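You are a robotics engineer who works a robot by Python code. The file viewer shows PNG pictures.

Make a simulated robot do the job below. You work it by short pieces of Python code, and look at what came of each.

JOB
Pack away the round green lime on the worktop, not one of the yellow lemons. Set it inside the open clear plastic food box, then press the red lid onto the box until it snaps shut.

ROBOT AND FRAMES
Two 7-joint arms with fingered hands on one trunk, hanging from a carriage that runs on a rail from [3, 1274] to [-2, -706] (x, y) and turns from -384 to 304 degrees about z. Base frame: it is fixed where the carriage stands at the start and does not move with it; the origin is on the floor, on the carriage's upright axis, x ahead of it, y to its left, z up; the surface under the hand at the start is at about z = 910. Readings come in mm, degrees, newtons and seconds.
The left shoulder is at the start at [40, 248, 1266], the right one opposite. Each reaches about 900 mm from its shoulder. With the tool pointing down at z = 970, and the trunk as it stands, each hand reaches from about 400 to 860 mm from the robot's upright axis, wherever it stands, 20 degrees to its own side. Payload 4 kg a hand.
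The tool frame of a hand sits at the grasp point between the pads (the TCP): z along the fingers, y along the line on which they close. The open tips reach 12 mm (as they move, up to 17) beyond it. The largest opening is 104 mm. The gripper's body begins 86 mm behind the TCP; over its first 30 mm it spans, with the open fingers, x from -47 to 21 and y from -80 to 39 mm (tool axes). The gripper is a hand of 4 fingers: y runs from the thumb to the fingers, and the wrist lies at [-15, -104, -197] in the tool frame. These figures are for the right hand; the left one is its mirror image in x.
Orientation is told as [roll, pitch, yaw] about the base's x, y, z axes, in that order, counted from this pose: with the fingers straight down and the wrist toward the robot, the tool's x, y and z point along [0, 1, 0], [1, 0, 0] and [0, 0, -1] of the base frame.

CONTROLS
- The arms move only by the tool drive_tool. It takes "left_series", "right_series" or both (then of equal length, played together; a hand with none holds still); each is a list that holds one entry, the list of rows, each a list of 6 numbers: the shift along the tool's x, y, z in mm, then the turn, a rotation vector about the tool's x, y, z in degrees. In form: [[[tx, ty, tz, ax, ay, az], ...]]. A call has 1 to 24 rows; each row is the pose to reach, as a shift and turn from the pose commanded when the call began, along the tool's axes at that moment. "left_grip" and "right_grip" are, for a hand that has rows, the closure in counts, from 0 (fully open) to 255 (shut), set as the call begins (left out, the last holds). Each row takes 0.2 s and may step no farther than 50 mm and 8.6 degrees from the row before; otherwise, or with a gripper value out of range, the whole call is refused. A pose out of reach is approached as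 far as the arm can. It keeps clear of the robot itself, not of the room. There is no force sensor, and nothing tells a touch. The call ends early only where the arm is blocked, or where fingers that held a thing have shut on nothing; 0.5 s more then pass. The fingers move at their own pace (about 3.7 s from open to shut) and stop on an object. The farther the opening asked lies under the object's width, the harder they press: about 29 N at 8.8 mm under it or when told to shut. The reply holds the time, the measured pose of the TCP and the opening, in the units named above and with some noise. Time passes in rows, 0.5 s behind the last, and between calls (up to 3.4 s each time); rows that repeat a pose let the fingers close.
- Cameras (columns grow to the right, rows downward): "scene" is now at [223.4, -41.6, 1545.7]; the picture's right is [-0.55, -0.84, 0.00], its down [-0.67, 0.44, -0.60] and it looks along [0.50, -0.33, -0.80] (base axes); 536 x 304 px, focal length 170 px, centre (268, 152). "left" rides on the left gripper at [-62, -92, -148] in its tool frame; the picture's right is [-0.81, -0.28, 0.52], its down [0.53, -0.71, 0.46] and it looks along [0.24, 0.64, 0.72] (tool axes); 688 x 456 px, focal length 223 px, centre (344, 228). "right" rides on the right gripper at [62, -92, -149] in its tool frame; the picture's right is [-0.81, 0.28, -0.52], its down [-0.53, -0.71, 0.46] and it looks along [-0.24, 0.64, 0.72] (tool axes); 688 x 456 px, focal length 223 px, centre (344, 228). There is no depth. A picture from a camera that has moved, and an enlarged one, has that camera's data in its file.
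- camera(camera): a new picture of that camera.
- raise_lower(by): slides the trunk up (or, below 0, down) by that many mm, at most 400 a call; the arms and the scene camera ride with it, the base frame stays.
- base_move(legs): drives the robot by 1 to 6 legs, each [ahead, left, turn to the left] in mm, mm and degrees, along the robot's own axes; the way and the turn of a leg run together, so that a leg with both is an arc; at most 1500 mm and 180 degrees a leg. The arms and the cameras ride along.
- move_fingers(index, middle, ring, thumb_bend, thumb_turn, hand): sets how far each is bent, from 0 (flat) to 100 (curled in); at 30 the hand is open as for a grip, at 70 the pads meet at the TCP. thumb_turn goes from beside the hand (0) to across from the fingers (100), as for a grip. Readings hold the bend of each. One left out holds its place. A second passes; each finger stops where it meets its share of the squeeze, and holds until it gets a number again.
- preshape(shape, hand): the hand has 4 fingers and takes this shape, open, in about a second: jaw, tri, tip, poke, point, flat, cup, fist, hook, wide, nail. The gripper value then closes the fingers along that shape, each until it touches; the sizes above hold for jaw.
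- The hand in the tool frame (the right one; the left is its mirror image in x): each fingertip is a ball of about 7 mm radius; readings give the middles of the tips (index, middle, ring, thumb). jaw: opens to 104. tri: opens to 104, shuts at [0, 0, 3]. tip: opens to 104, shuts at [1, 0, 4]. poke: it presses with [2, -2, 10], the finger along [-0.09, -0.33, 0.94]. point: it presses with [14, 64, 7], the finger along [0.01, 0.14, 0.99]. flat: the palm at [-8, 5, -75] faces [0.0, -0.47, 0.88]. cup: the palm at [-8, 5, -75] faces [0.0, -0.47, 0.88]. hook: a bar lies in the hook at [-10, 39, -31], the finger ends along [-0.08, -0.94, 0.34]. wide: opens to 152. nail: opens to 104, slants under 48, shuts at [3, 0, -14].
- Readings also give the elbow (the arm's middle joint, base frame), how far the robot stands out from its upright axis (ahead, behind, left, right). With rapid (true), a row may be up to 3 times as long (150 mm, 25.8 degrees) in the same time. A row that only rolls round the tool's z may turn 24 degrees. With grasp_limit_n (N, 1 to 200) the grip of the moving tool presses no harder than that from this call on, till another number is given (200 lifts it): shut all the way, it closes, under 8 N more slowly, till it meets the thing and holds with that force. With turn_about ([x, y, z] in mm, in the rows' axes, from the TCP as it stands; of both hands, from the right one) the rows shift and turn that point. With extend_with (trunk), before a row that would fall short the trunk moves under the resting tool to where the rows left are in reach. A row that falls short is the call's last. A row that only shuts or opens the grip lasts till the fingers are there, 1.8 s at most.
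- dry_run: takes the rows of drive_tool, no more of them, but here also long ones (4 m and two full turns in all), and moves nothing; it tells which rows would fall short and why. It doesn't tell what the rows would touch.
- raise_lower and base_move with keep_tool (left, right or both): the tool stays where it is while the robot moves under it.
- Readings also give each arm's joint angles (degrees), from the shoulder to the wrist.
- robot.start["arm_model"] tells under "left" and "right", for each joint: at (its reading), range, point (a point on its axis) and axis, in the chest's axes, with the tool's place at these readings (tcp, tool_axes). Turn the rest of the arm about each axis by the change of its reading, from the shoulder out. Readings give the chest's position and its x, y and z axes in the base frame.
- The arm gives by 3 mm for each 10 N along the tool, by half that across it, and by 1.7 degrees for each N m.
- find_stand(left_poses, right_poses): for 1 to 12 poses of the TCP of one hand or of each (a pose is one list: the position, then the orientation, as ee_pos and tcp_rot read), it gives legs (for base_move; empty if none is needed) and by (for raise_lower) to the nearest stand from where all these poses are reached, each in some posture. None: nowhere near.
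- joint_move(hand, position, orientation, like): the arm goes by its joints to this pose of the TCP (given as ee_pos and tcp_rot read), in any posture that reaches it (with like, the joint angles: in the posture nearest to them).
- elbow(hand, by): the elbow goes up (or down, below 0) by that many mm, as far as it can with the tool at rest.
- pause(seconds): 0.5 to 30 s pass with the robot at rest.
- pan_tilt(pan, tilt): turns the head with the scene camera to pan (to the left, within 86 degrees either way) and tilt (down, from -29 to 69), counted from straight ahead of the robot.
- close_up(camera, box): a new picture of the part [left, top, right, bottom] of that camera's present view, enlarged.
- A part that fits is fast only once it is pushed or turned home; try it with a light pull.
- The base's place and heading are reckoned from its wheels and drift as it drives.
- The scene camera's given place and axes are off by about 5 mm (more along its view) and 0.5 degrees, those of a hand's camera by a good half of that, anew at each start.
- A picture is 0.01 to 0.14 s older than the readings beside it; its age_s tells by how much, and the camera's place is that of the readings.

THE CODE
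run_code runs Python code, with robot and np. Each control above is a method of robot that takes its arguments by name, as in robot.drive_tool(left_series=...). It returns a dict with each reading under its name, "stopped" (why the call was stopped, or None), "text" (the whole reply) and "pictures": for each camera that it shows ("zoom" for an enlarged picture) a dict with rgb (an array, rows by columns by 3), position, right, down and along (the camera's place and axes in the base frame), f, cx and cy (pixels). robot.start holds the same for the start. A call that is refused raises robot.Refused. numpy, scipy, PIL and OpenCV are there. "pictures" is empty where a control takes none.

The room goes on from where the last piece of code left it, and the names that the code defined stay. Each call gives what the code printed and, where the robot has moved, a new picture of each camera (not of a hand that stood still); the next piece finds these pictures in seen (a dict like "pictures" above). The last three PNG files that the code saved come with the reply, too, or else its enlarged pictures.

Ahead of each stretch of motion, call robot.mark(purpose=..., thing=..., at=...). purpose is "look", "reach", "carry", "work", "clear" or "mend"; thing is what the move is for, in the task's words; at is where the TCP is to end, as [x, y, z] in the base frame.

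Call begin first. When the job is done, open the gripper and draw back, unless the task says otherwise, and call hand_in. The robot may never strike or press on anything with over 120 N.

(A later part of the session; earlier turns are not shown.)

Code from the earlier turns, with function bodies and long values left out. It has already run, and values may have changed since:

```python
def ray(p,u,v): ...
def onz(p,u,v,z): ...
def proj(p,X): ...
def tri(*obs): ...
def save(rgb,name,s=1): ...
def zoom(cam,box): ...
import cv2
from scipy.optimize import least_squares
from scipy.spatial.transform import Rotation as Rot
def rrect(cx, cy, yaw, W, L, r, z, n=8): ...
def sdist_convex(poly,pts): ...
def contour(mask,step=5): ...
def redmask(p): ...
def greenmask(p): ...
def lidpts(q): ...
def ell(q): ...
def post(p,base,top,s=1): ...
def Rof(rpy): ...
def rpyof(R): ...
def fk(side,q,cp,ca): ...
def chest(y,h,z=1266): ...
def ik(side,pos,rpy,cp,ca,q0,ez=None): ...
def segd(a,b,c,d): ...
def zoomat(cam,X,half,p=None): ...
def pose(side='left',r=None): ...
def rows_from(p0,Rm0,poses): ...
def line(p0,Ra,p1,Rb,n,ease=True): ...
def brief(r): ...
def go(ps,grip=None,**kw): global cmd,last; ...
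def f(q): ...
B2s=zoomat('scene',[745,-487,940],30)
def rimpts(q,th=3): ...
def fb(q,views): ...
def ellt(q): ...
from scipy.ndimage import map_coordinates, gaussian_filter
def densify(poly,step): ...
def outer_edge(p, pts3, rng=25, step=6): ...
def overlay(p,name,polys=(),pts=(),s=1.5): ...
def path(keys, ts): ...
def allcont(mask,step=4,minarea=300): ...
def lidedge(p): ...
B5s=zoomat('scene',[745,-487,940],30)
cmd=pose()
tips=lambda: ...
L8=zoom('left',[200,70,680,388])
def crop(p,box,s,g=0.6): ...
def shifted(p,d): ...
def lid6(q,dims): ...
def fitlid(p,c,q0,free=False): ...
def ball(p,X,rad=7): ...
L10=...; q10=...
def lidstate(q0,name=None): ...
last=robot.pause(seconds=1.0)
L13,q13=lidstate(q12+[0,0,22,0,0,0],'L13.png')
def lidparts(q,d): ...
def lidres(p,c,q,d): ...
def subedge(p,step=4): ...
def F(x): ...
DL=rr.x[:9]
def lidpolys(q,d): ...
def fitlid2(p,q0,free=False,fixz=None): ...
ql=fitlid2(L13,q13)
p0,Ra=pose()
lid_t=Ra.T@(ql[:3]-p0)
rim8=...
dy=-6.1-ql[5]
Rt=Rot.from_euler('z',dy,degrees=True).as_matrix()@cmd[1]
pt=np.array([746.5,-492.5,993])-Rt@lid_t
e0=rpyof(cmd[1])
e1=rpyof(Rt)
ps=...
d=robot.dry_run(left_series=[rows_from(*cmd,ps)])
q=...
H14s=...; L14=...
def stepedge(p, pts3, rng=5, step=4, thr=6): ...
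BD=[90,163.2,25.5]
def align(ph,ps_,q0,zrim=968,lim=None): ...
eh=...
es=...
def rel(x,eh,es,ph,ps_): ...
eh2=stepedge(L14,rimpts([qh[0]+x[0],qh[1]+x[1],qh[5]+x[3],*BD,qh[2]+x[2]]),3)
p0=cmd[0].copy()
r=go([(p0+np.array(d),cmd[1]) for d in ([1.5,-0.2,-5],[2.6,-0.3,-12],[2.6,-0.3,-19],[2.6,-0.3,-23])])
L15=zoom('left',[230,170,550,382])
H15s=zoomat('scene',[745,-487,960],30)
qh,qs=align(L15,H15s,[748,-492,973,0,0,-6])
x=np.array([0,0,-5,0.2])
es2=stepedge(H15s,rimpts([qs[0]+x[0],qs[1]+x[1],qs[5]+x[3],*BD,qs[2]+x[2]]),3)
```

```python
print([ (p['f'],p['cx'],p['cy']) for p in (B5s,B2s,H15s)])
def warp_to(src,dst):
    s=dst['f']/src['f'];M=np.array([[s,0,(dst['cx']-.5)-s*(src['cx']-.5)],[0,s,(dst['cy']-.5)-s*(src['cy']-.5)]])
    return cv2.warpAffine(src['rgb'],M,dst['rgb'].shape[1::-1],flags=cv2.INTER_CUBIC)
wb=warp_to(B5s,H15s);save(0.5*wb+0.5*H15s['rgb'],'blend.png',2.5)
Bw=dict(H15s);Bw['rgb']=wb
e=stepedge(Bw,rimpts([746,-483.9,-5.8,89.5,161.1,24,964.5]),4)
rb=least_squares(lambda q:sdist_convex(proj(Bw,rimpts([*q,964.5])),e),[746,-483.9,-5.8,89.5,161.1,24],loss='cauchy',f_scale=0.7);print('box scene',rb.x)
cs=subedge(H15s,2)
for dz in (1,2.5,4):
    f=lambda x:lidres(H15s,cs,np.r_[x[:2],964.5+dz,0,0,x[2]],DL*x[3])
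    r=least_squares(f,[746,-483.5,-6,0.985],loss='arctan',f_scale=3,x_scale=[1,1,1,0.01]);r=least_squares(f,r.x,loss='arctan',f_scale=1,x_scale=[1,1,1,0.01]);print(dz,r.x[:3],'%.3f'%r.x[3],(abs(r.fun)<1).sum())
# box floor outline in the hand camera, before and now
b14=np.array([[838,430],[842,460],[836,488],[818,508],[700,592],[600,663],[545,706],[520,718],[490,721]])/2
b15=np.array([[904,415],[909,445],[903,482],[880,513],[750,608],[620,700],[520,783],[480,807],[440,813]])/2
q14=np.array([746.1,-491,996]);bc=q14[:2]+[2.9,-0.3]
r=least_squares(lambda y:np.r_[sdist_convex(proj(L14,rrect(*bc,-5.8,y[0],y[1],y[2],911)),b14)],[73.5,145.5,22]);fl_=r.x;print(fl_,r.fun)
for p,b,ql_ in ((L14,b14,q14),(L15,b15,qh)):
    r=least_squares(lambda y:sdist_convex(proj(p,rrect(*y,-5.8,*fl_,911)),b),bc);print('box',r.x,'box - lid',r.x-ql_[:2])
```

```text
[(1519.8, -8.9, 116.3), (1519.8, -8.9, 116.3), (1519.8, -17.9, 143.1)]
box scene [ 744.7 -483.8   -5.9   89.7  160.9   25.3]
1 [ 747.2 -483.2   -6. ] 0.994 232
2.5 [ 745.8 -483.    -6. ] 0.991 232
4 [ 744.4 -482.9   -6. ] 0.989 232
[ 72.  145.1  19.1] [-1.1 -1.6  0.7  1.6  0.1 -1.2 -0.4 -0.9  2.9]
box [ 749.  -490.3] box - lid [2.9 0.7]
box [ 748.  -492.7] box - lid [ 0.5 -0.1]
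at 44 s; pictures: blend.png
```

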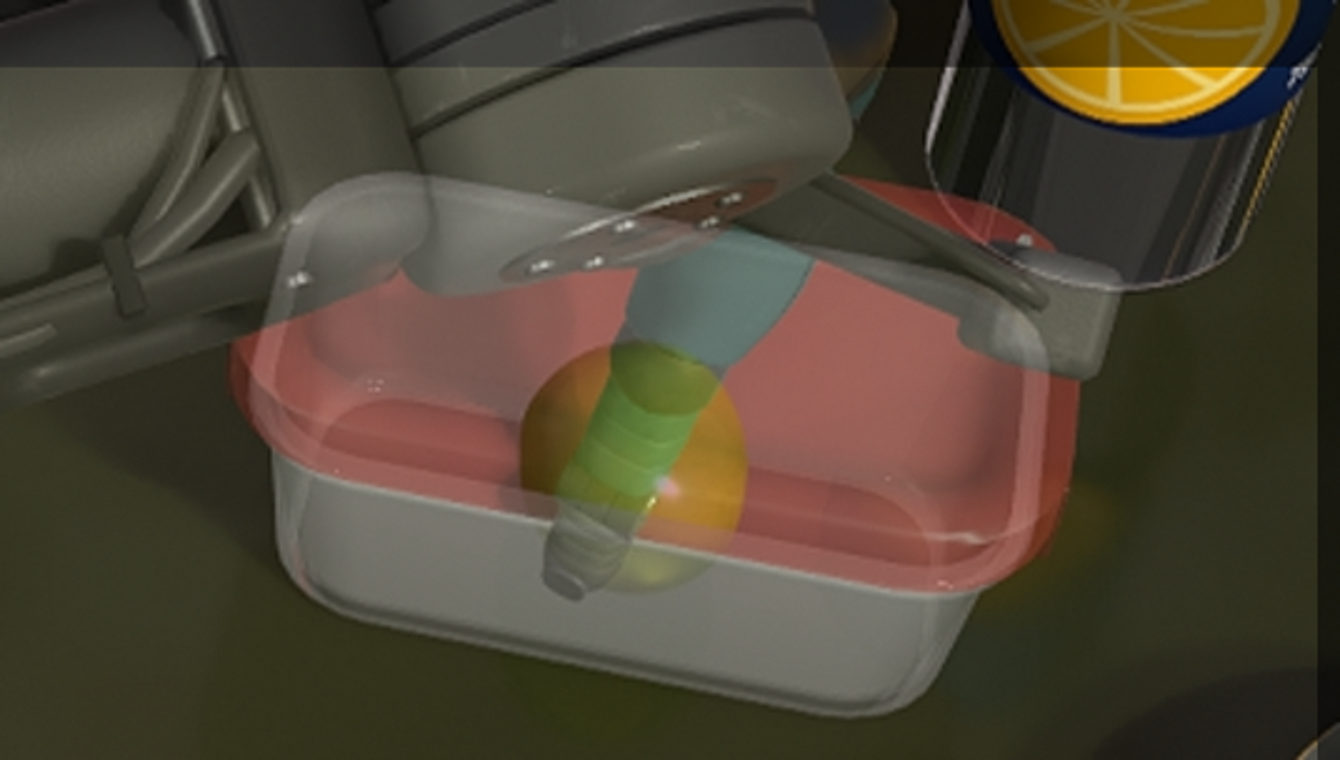

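```python
p0=cmd[0].copy()
r=go([(p0+np.array(d),cmd[1]) for d in ([0,-0.5,-3],[0,-0.5,-6],[0,-0.5,-9])])
L16=zoom('left',[230,170,550,382]);r16=last
H16s=zoom('scene',[270,136,330,170])
qh,qs=align(L16,H16s,[748,-492,962,0,0,-6]);print(pose()[1].T@(qh[:3]-pose()[0]))
overlay(L16,'o1.png',[],[],2)
overlay(H16s,'o2.png',[],[],2.5)
save(np.clip(128+2*(L16['rgb'].astype(int)-L15['rgb']),0,255),'df.png',1.5)
```

```text
stopped: None | t 45.3 | pos [739.6, -500.5, 969.0] rot [0.4, -3.3, -15.4] w 109.3 fingers
  bend [25.0, 33.0, 35.0, 38.0, 99.0] tips [[-5.9, 69.3, -4.6], [12.1, 55.2, 2.7], [27.6, 53.0, -0.4], [7.0, -54.2, 2.2]]
  q [48.9, 41.5, -44.9, 84.8, 26.8, -75.4, 53.1] elbow [479.4, -140.9, 1113.4] chest [-1.1, -333.1, 1266.0] base [-2.2, -333.5, -39.2]
lid hand [ 748.4 -492.5  963.1    0.     0.    -6.7] free [ 748.9 -492.7  962.5    0.7   -0.7   -6.4]
lid scene [ 746.5 -484.2  959.1    0.     0.    -7.5] 201 516
[10.   6.1  6.3]
at 45 s; pictures: scene, left, o1.png, o2.png, df.png
```

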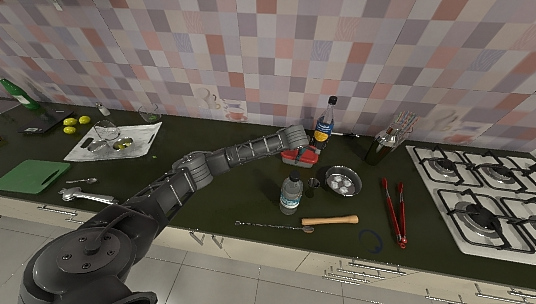

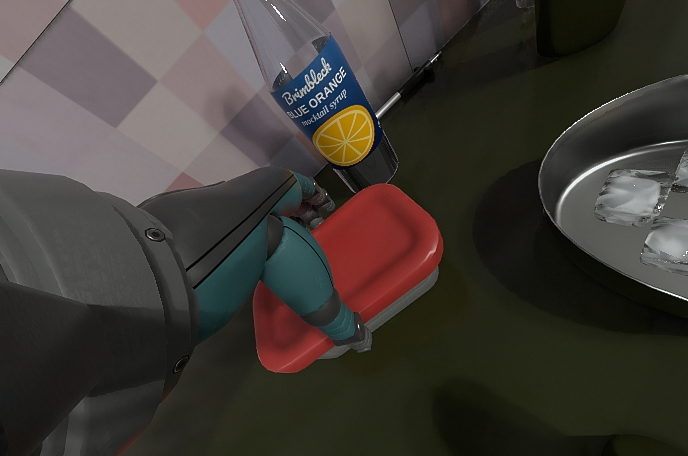

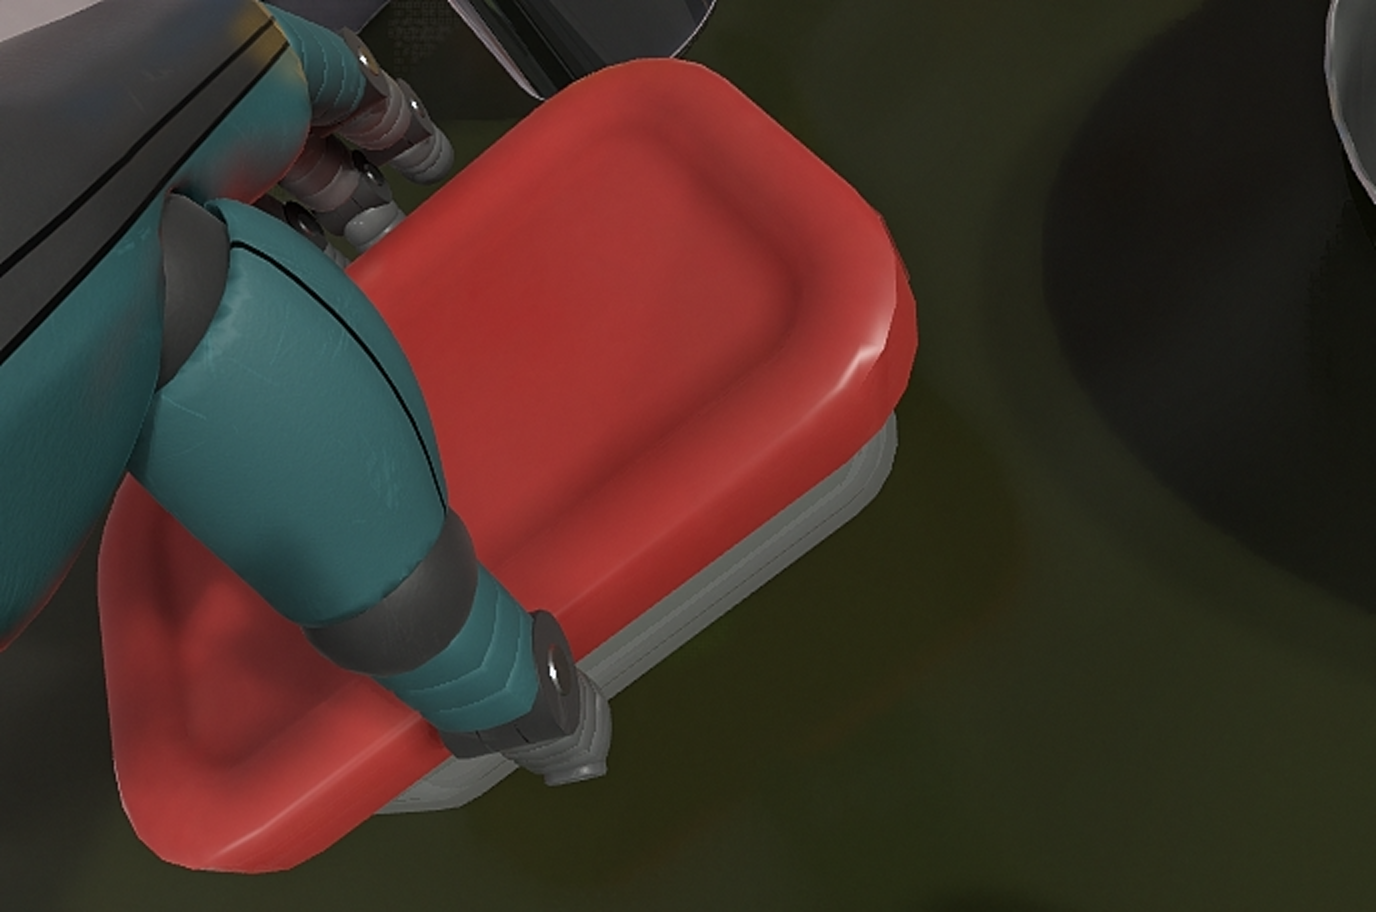

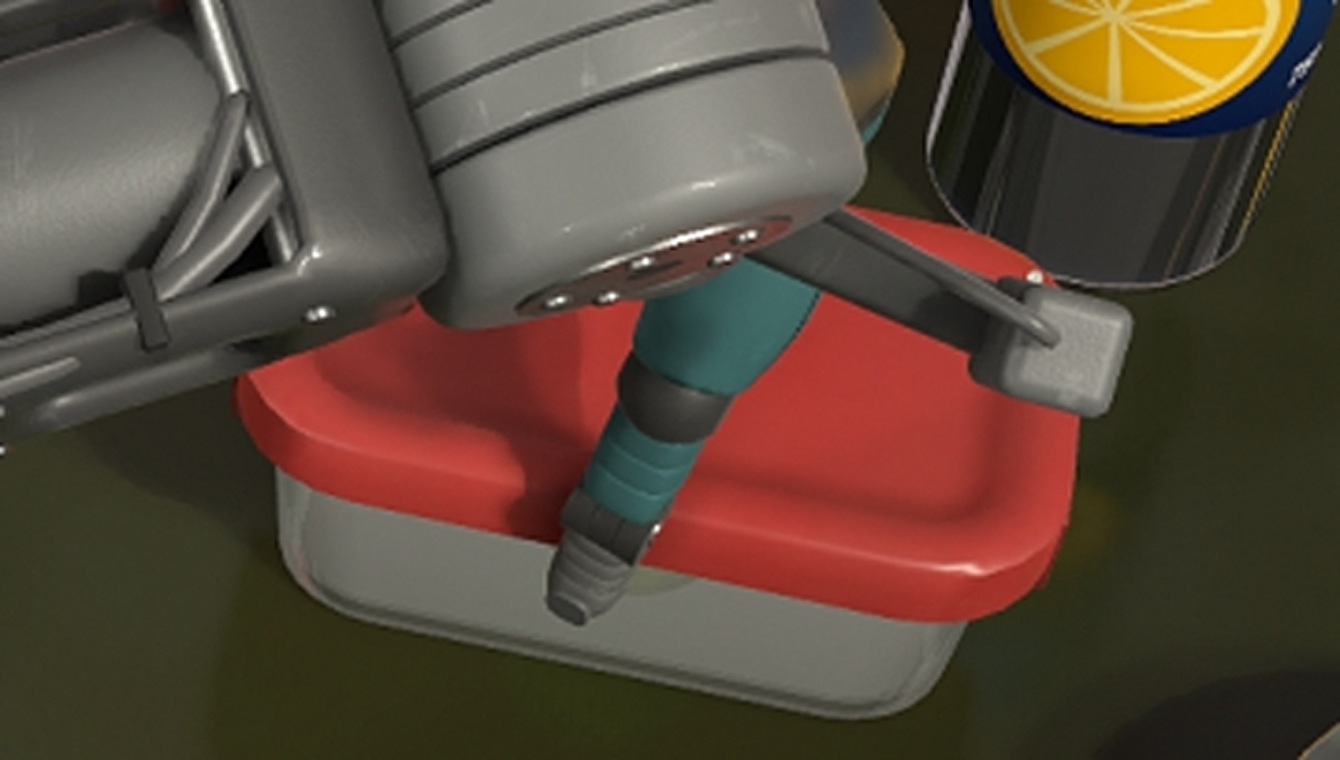

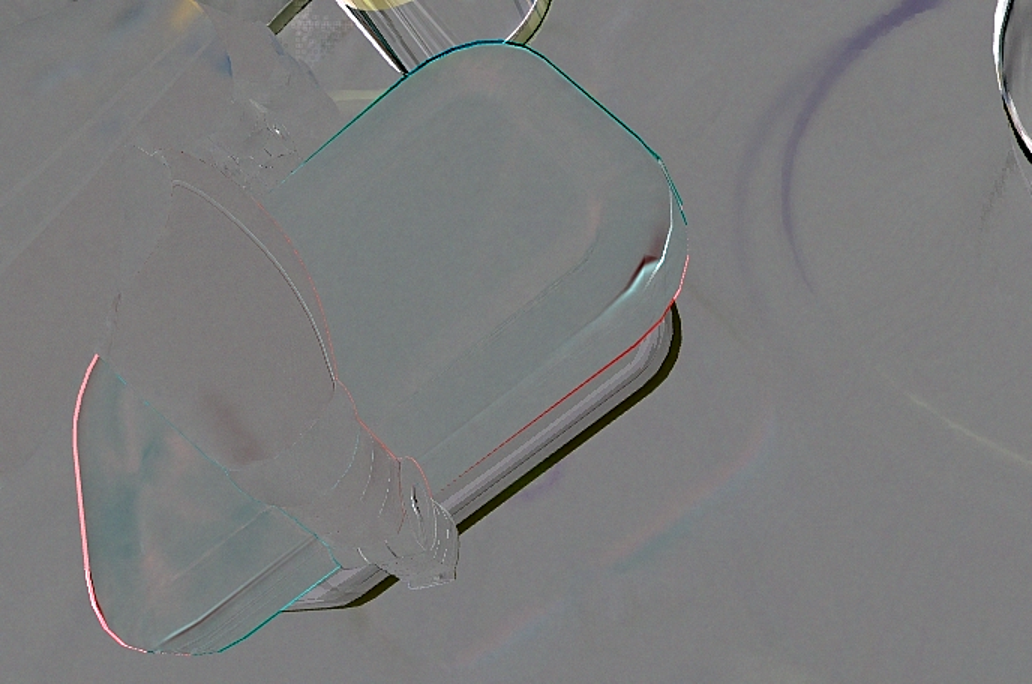

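```python
robot.mark(purpose="clear",thing="red lid",at=[742,-498,1003])
last=robot.move_fingers(middle=23,ring=23,thumb_bend=12,hand='left');brief(last)
L17=zoom('left',[230,170,550,382]);r17=last
H17s=zoom('scene',[270,136,330,170])
qh,qs=align(L17,H17s,[748,-492,962,0,0,-6])
Rl=Rot.from_euler('z',qh[5],degrees=True).as_matrix();T_=(np.array(tips())-qh[:3])@Rl;print(T_)
save(L17['rgb'],'o0.png',1.5)
if (abs(T_[:,0])>58).all() and T_[3,0]<-64:
    r=go([(cmd[0]+[0,0,h],cmd[1]) for h in (8,21,33)])
    robot.mark(purpose="reach",thing="red lid",at=[745,-494,988])
    Rp=Rof([0,0,-15.5])
    r=go(line(*cmd,[745,-494,1001],Rp,8),grip=255,grasp_limit_n=200)
    L18=zoom('left',[230,190,550,402]);r18=last
    H18s=zoom('scene',[270,136,330,170])
    save(L18['rgb'],'o1.png',2);save(H18s['rgb'],'o2.png',2.5)
```

```text
stopped: None | t 46.6 | pos [739.7, -500.4, 969.0] rot [0.4, -3.3, -15.4] w 125.3 fingers
  bend [25.0, 28.0, 27.0, 8.0, 100.0] tips [[-5.9, 69.3, -4.6], [11.7, 64.6, 0.3], [28.0, 64.1, -1.2], [6.0, -70.6, -3.6]]
  q [48.9, 41.6, -44.9, 84.8, 26.8, -75.3, 53.1] elbow [479.4, -140.9, 1113.4] chest [-1.1, -333.2, 1266.0] base [-2.2, -333.5, -39.2]
lid hand [ 749.6 -492.9  959.4    0.     0.    -6.9] free [ 749.6 -492.7  959.7   -0.4   -0.4   -7.2]
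lid scene [ 748.3 -484.2  955.4    0.     0.    -7.4] 200 499
[[ 58.4 -24.7  18.1]
 [ 56.6  -6.6  13.1]
 [ 58.4   9.6  14.6]
 [-78.    7.6   9.1]]
at 47 s; pictures: scene, left, o0.png
```

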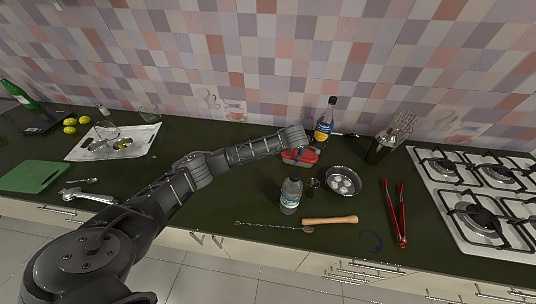

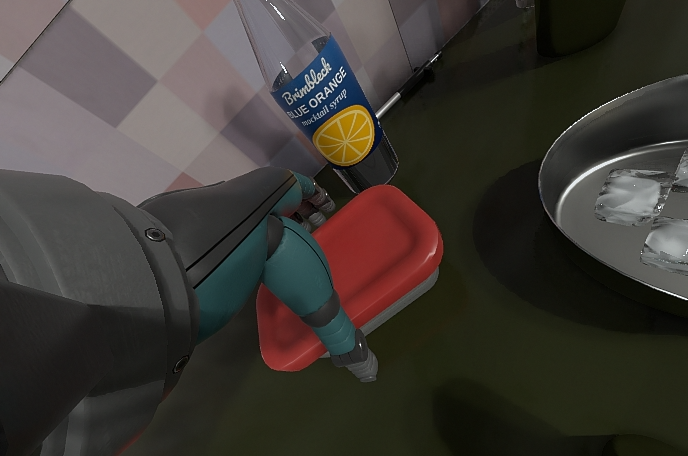

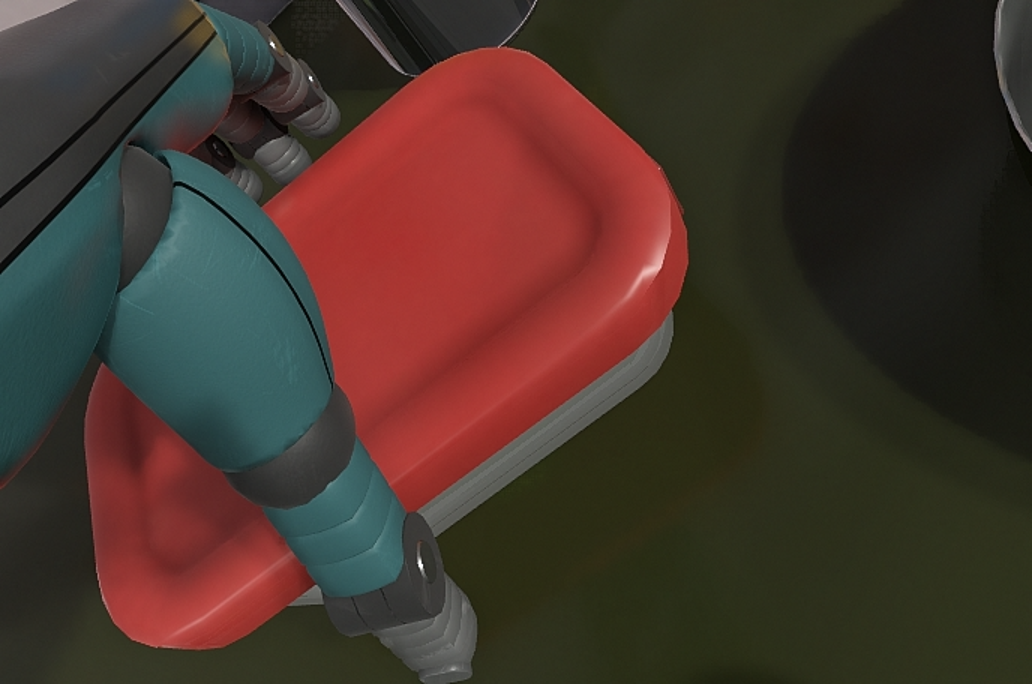

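```python
robot.mark(purpose="clear",thing="red lid",at=[743,-499,1002])
r=go([(cmd[0]+d,cmd[1]) for d in ([2,0,8],[3,1,21],[3,2,33])])
robot.mark(purpose="reach",thing="red lid",at=[746,-494,985])
Rp=Rof([0,0,-15.5])
r=go(line(*cmd,[746,-494,999],Rp,12),grip=255,grasp_limit_n=200)
L18=zoom('left',[230,190,550,402]);r18=last
H18s=zoom('scene',[270,136,330,170])
qh,qs=align(L18,H18s,[748,-492,960,0,0,-6])
save(L18['rgb'],'o1.png',2);save(H18s['rgb'],'o2.png',2.5)
```

```text
stopped: None | t 47.7 | pos [742.8, -498.2, 1004.0] rot [0.3, -3.3, -15.5] w 122.6 fingers
  bend [25.0, 27.0, 25.0, 11.0, 100.0] tips [[-5.9, 69.3, -4.6], [11.7, 64.6, 0.3], [28.0, 66.5, -3.0], [6.2, -68.0, -3.1]]
  q [52.0, 42.7, -44.9, 85.8, 29.3, -78.1, 51.9] elbow [482.1, -142.7, 1129.4] chest [-1.2, -333.1, 1265.9] base [-2.2, -333.5, -39.2]
stopped: None | t 50.6 | pos [746.0, -491.5, 999.2] rot [0.2, 0.0, -15.6] w 30.2 wide
  bend [59.0, 61.0, 62.0, 57.0, 100.0] tips [[-5.9, 22.0, 4.0], [10.6, 18.5, 3.5], [28.0, 18.1, -0.6], [-0.5, -24.5, 3.8]]
  q [52.9, 42.2, -44.3, 83.2, 32.3, -79.3, 49.3] elbow [480.1, -146.6, 1133.8] chest [-1.1, -333.2, 1265.9] base [-2.2, -333.5, -39.2]
lid hand [ 748.6 -492.5  959.4    0.     0.    -6.9] free [ 748.6 -492.3  959.7   -0.5   -0.5   -7.1]
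lid scene [ 748.1 -484.   955.4    0.     0.    -7.3] 276 583
at 51 s; pictures: scene, left, o1.png, o2.png
```

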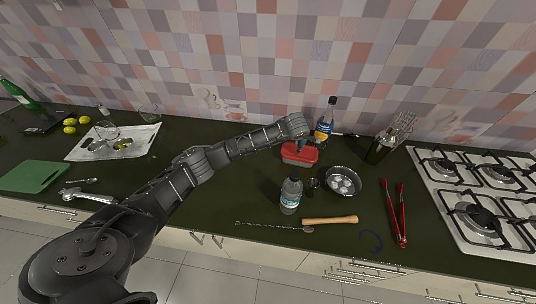

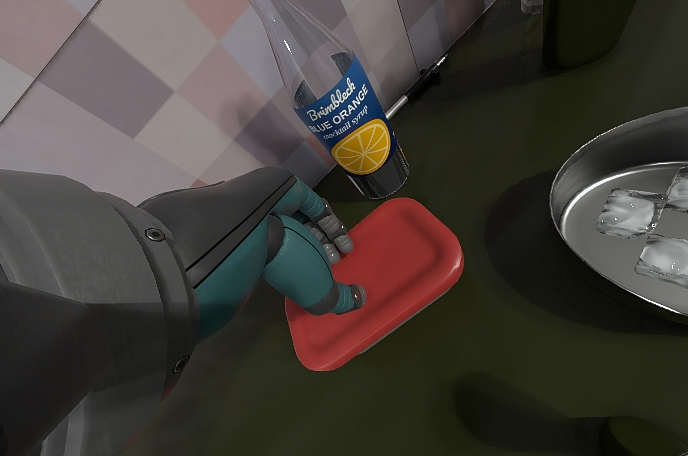

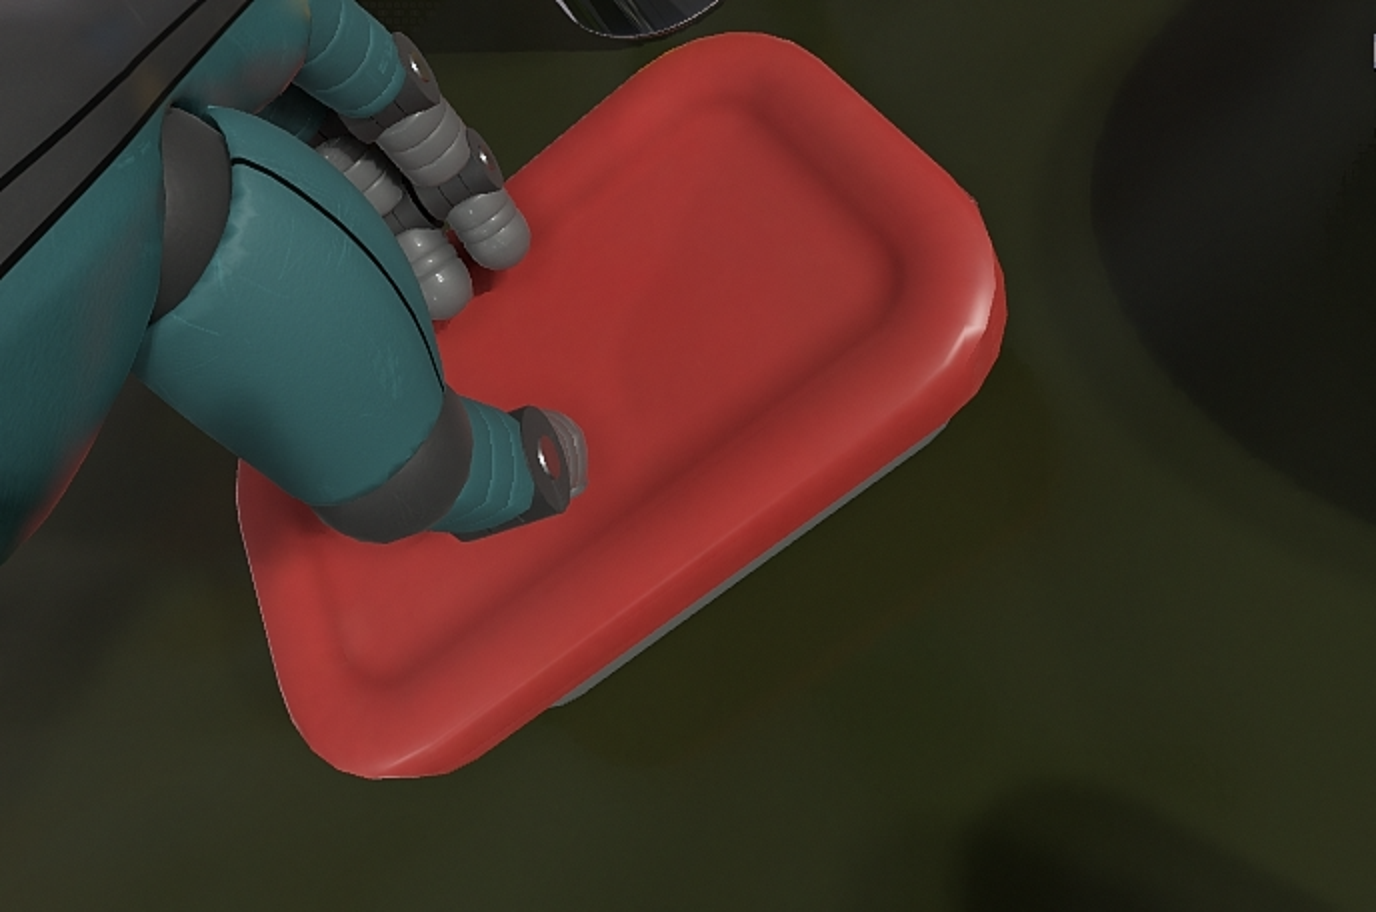

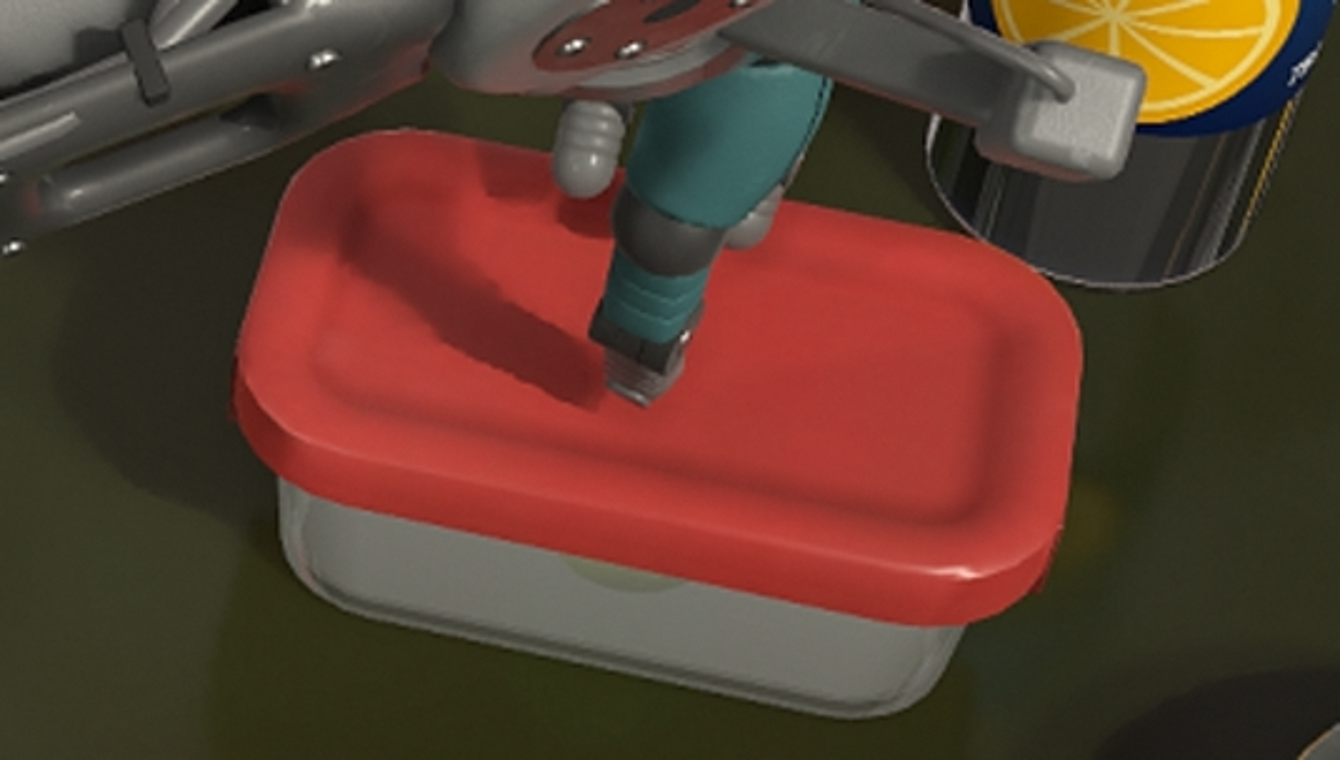

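```python
robot.mark(purpose="work",thing="red lid",at=[746,-493,978])
r=go([(np.array([746,-495.5,z]),Rp) for z in (998,996,994,991,988,985,982,979,976,973,971,971)])
L19=zoom('left',[230,170,550,382]);r19=last
H19s=zoom('scene',[270,136,330,170])
qh,qs=align(L19,H19s,[748,-492,960,0,0,-6])
save(L19['rgb'],'o1.png',2);save(H19s['rgb'],'o2.png',2.5)
save(np.clip(128+2*(H19s['rgb'].astype(int)-H18s['rgb']),0,255),'df.png',2)
```

```text
stopped: None | t 53.2 | pos [746.7, -495.8, 985.5] rot [-0.1, -0.5, -15.9] w 0.0 wide
  bend [71.0, 72.0, 71.0, 74.0, 100.0] tips [[-5.8, -0.3, 2.5], [8.8, 1.5, 3.1], [28.0, 4.9, 0.3], [1.0, -2.8, 1.0]]
  q [51.5, 41.5, -44.4, 82.3, 31.1, -77.0, 49.9] elbow [479.5, -149.0, 1122.9] chest [0.7, -334.4, 1264.9] base [-2.2, -333.4, -39.2]
lid hand [ 751.4 -493.4  958.4    0.     0.    -7. ] free [ 751.4 -493.3  958.6   -0.4   -0.2   -7.2]
lid scene [ 750.6 -484.6  954.4    0.     0.    -7.4] 259 588
at 53 s; pictures: scene, left, o1.png, o2.png, df.png
```

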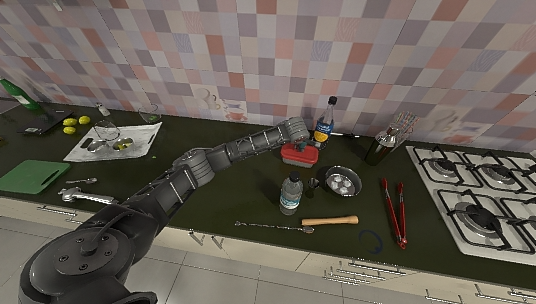

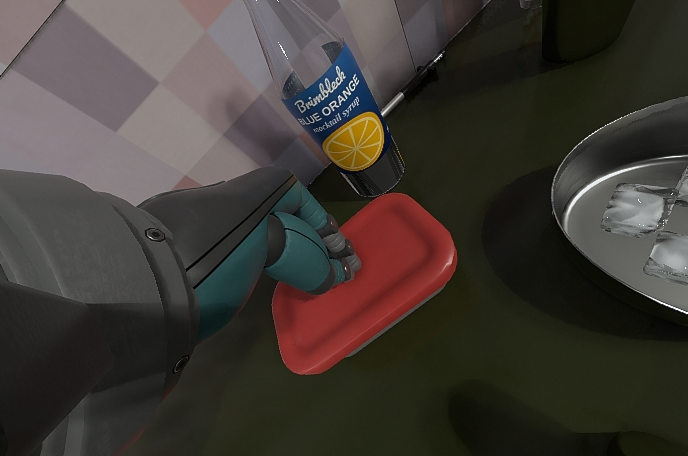

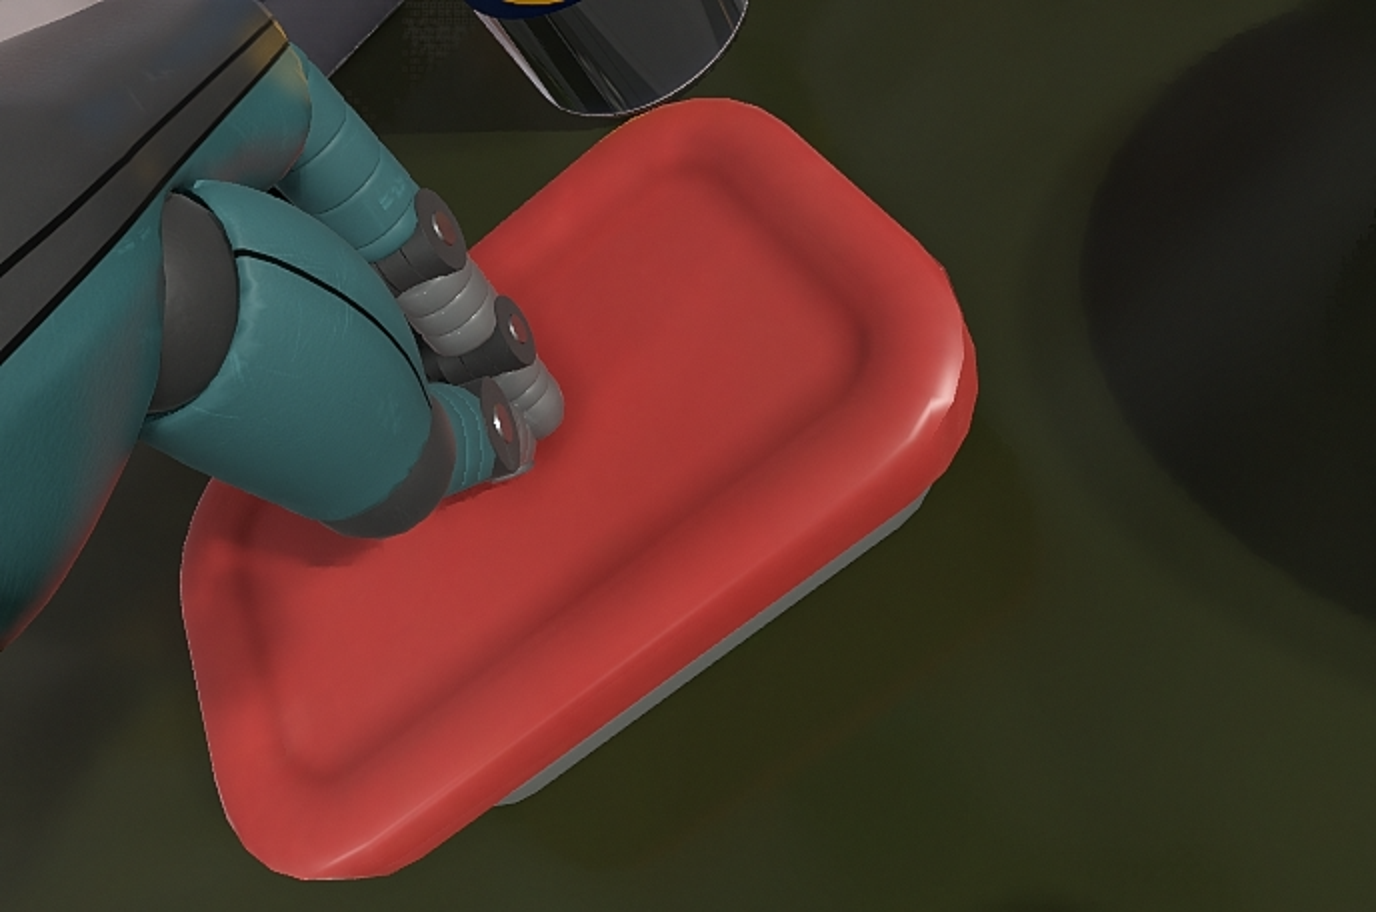

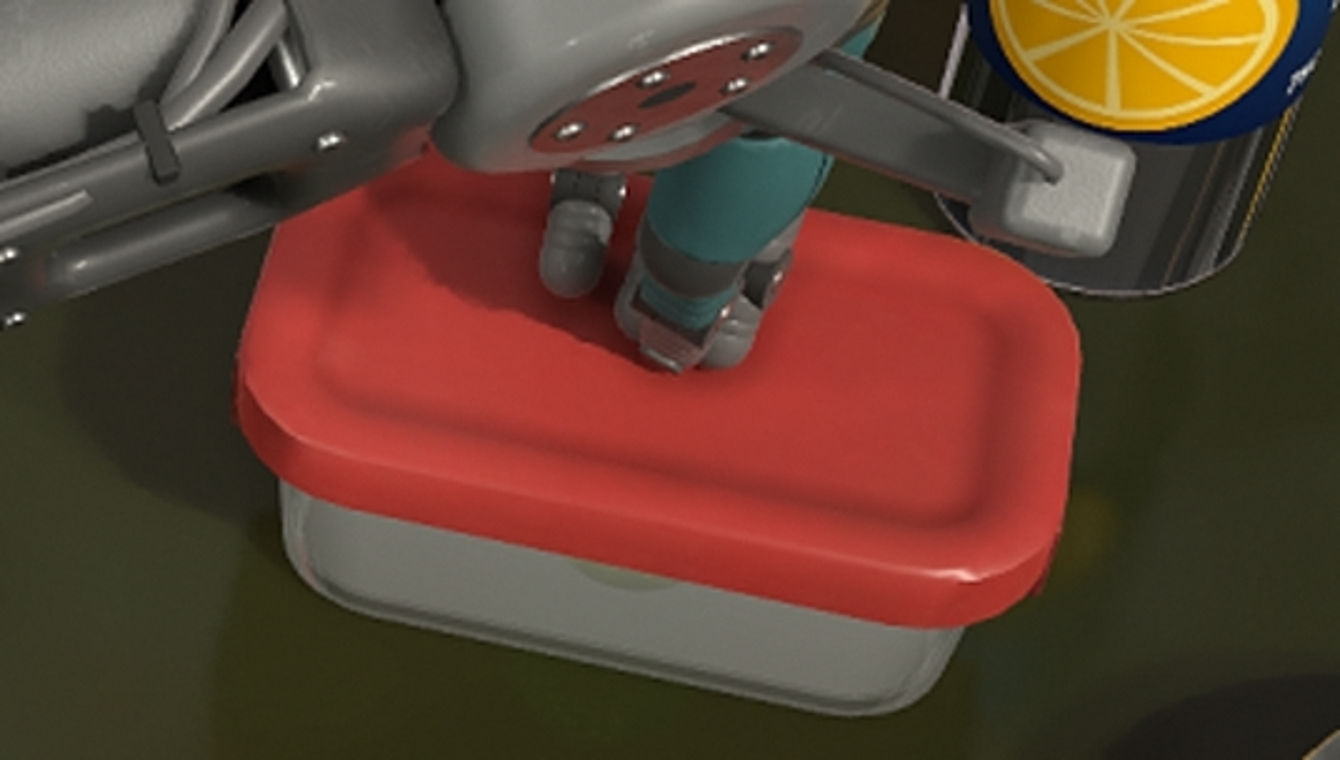

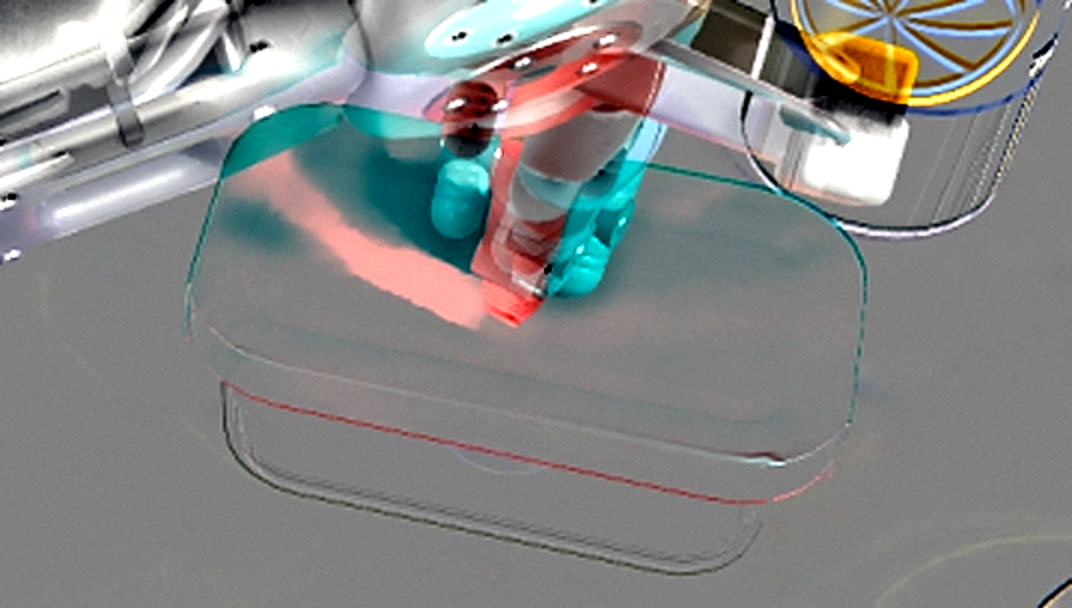

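```python
def gap(p):
    # visible height of the box's side under the lid, in pixels
    a=p['rgb'].astype(float);out=[]
    for u in list(range(160,215,4))+list(range(285,325,4)):
        col=a[:,u-1:u+2].mean(1);s=col[:,0]-col[:,1];v=np.where(s[:290]>45)[0].max();th=(s[v-3]+s[v+4])/2
        k=v-3+np.argmax(s[v-3:v+5]<th);e1=k-1+(s[k-1]-th)/(s[k-1]-s[k])
        b=col[:,2];k=v+8+np.argmax(b[v+8:]<48);e2=k-1+(b[k-1]-48)/(b[k-1]-b[k]);out.append(e2-e1)
    return round(float(np.median(out[:14])),2),round(float(np.median(out[14:])),2)
print('rest',gap(H18s),'48N',gap(H19s))
r=go([(np.array([746,-495.5,z]),Rp) for z in (968,965.5,965.5)])
H20s=zoom('scene',[270,136,330,170]);print('65N',gap(H20s))
robot.mark(purpose="clear",thing="red lid",at=[746,-493,999])
r=go([(np.array([746,-495.5,z]),Rp) for z in (973,982,991,999)])
L21=zoom('left',[230,190,550,402]);r21=last
H21s=zoom('scene',[270,136,330,170]);print('released',gap(H21s))
qh,qs=align(L21,H21s,[748,-492,958,0,0,-6])
save(L21['rgb'],'o1.png',2);save(H21s['rgb'],'o2.png',2.5)
save(np.clip(128+2*(H21s['rgb'].astype(int)-H18s['rgb']),0,255),'df.png',2)
```

```text
rest (42.74, 42.72) 48N (41.11, 41.03)
stopped: None | t 54.3 | pos [749.1, -496.8, 983.5] rot [-0.2, -0.7, -15.7] w 0.0 wide
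  bend [71.0, 72.0, 71.0, 73.0, 100.0] tips [[-6.7, -0.7, 2.6], [8.8, 1.5, 3.1], [28.0, 4.9, 0.3], [1.0, -2.8, 1.0]]
  q [51.6, 41.3, -44.3, 81.9, 31.0, -76.9, 49.8] elbow [477.1, -147.2, 1122.8] chest [1.0, -334.2, 1264.8] base [-2.2, -333.5, -39.2]
65N (41.21, 41.12)
stopped: None | t 55.6 | pos [744.3, -493.8, 1001.8] rot [0.3, 0.0, -15.6] w 0.0 wide
  bend [72.0, 71.0, 71.0, 73.0, 100.0] tips [[-11.0, -1.7, 2.2], [10.4, 2.0, 4.0], [28.0, 4.9, 0.3], [-0.3, 1.9, -0.2]]
  q [52.6, 41.8, -43.6, 83.5, 31.9, -79.9, 49.2] elbow [482.4, -149.6, 1129.1] chest [-0.8, -334.3, 1266.6] base [-2.2, -333.5, -39.2]
released (41.14, 41.06)
lid hand [ 753.2 -494.1  958.7    0.     0.    -6.7] free [ 753.1 -494.   959.    -0.5   -0.3   -7. ]
lid scene [ 751.6 -484.3  954.7    0.     0.    -7.1] 256 551
at 56 s; pictures: scene, left, o1.png, o2.png, df.png
```

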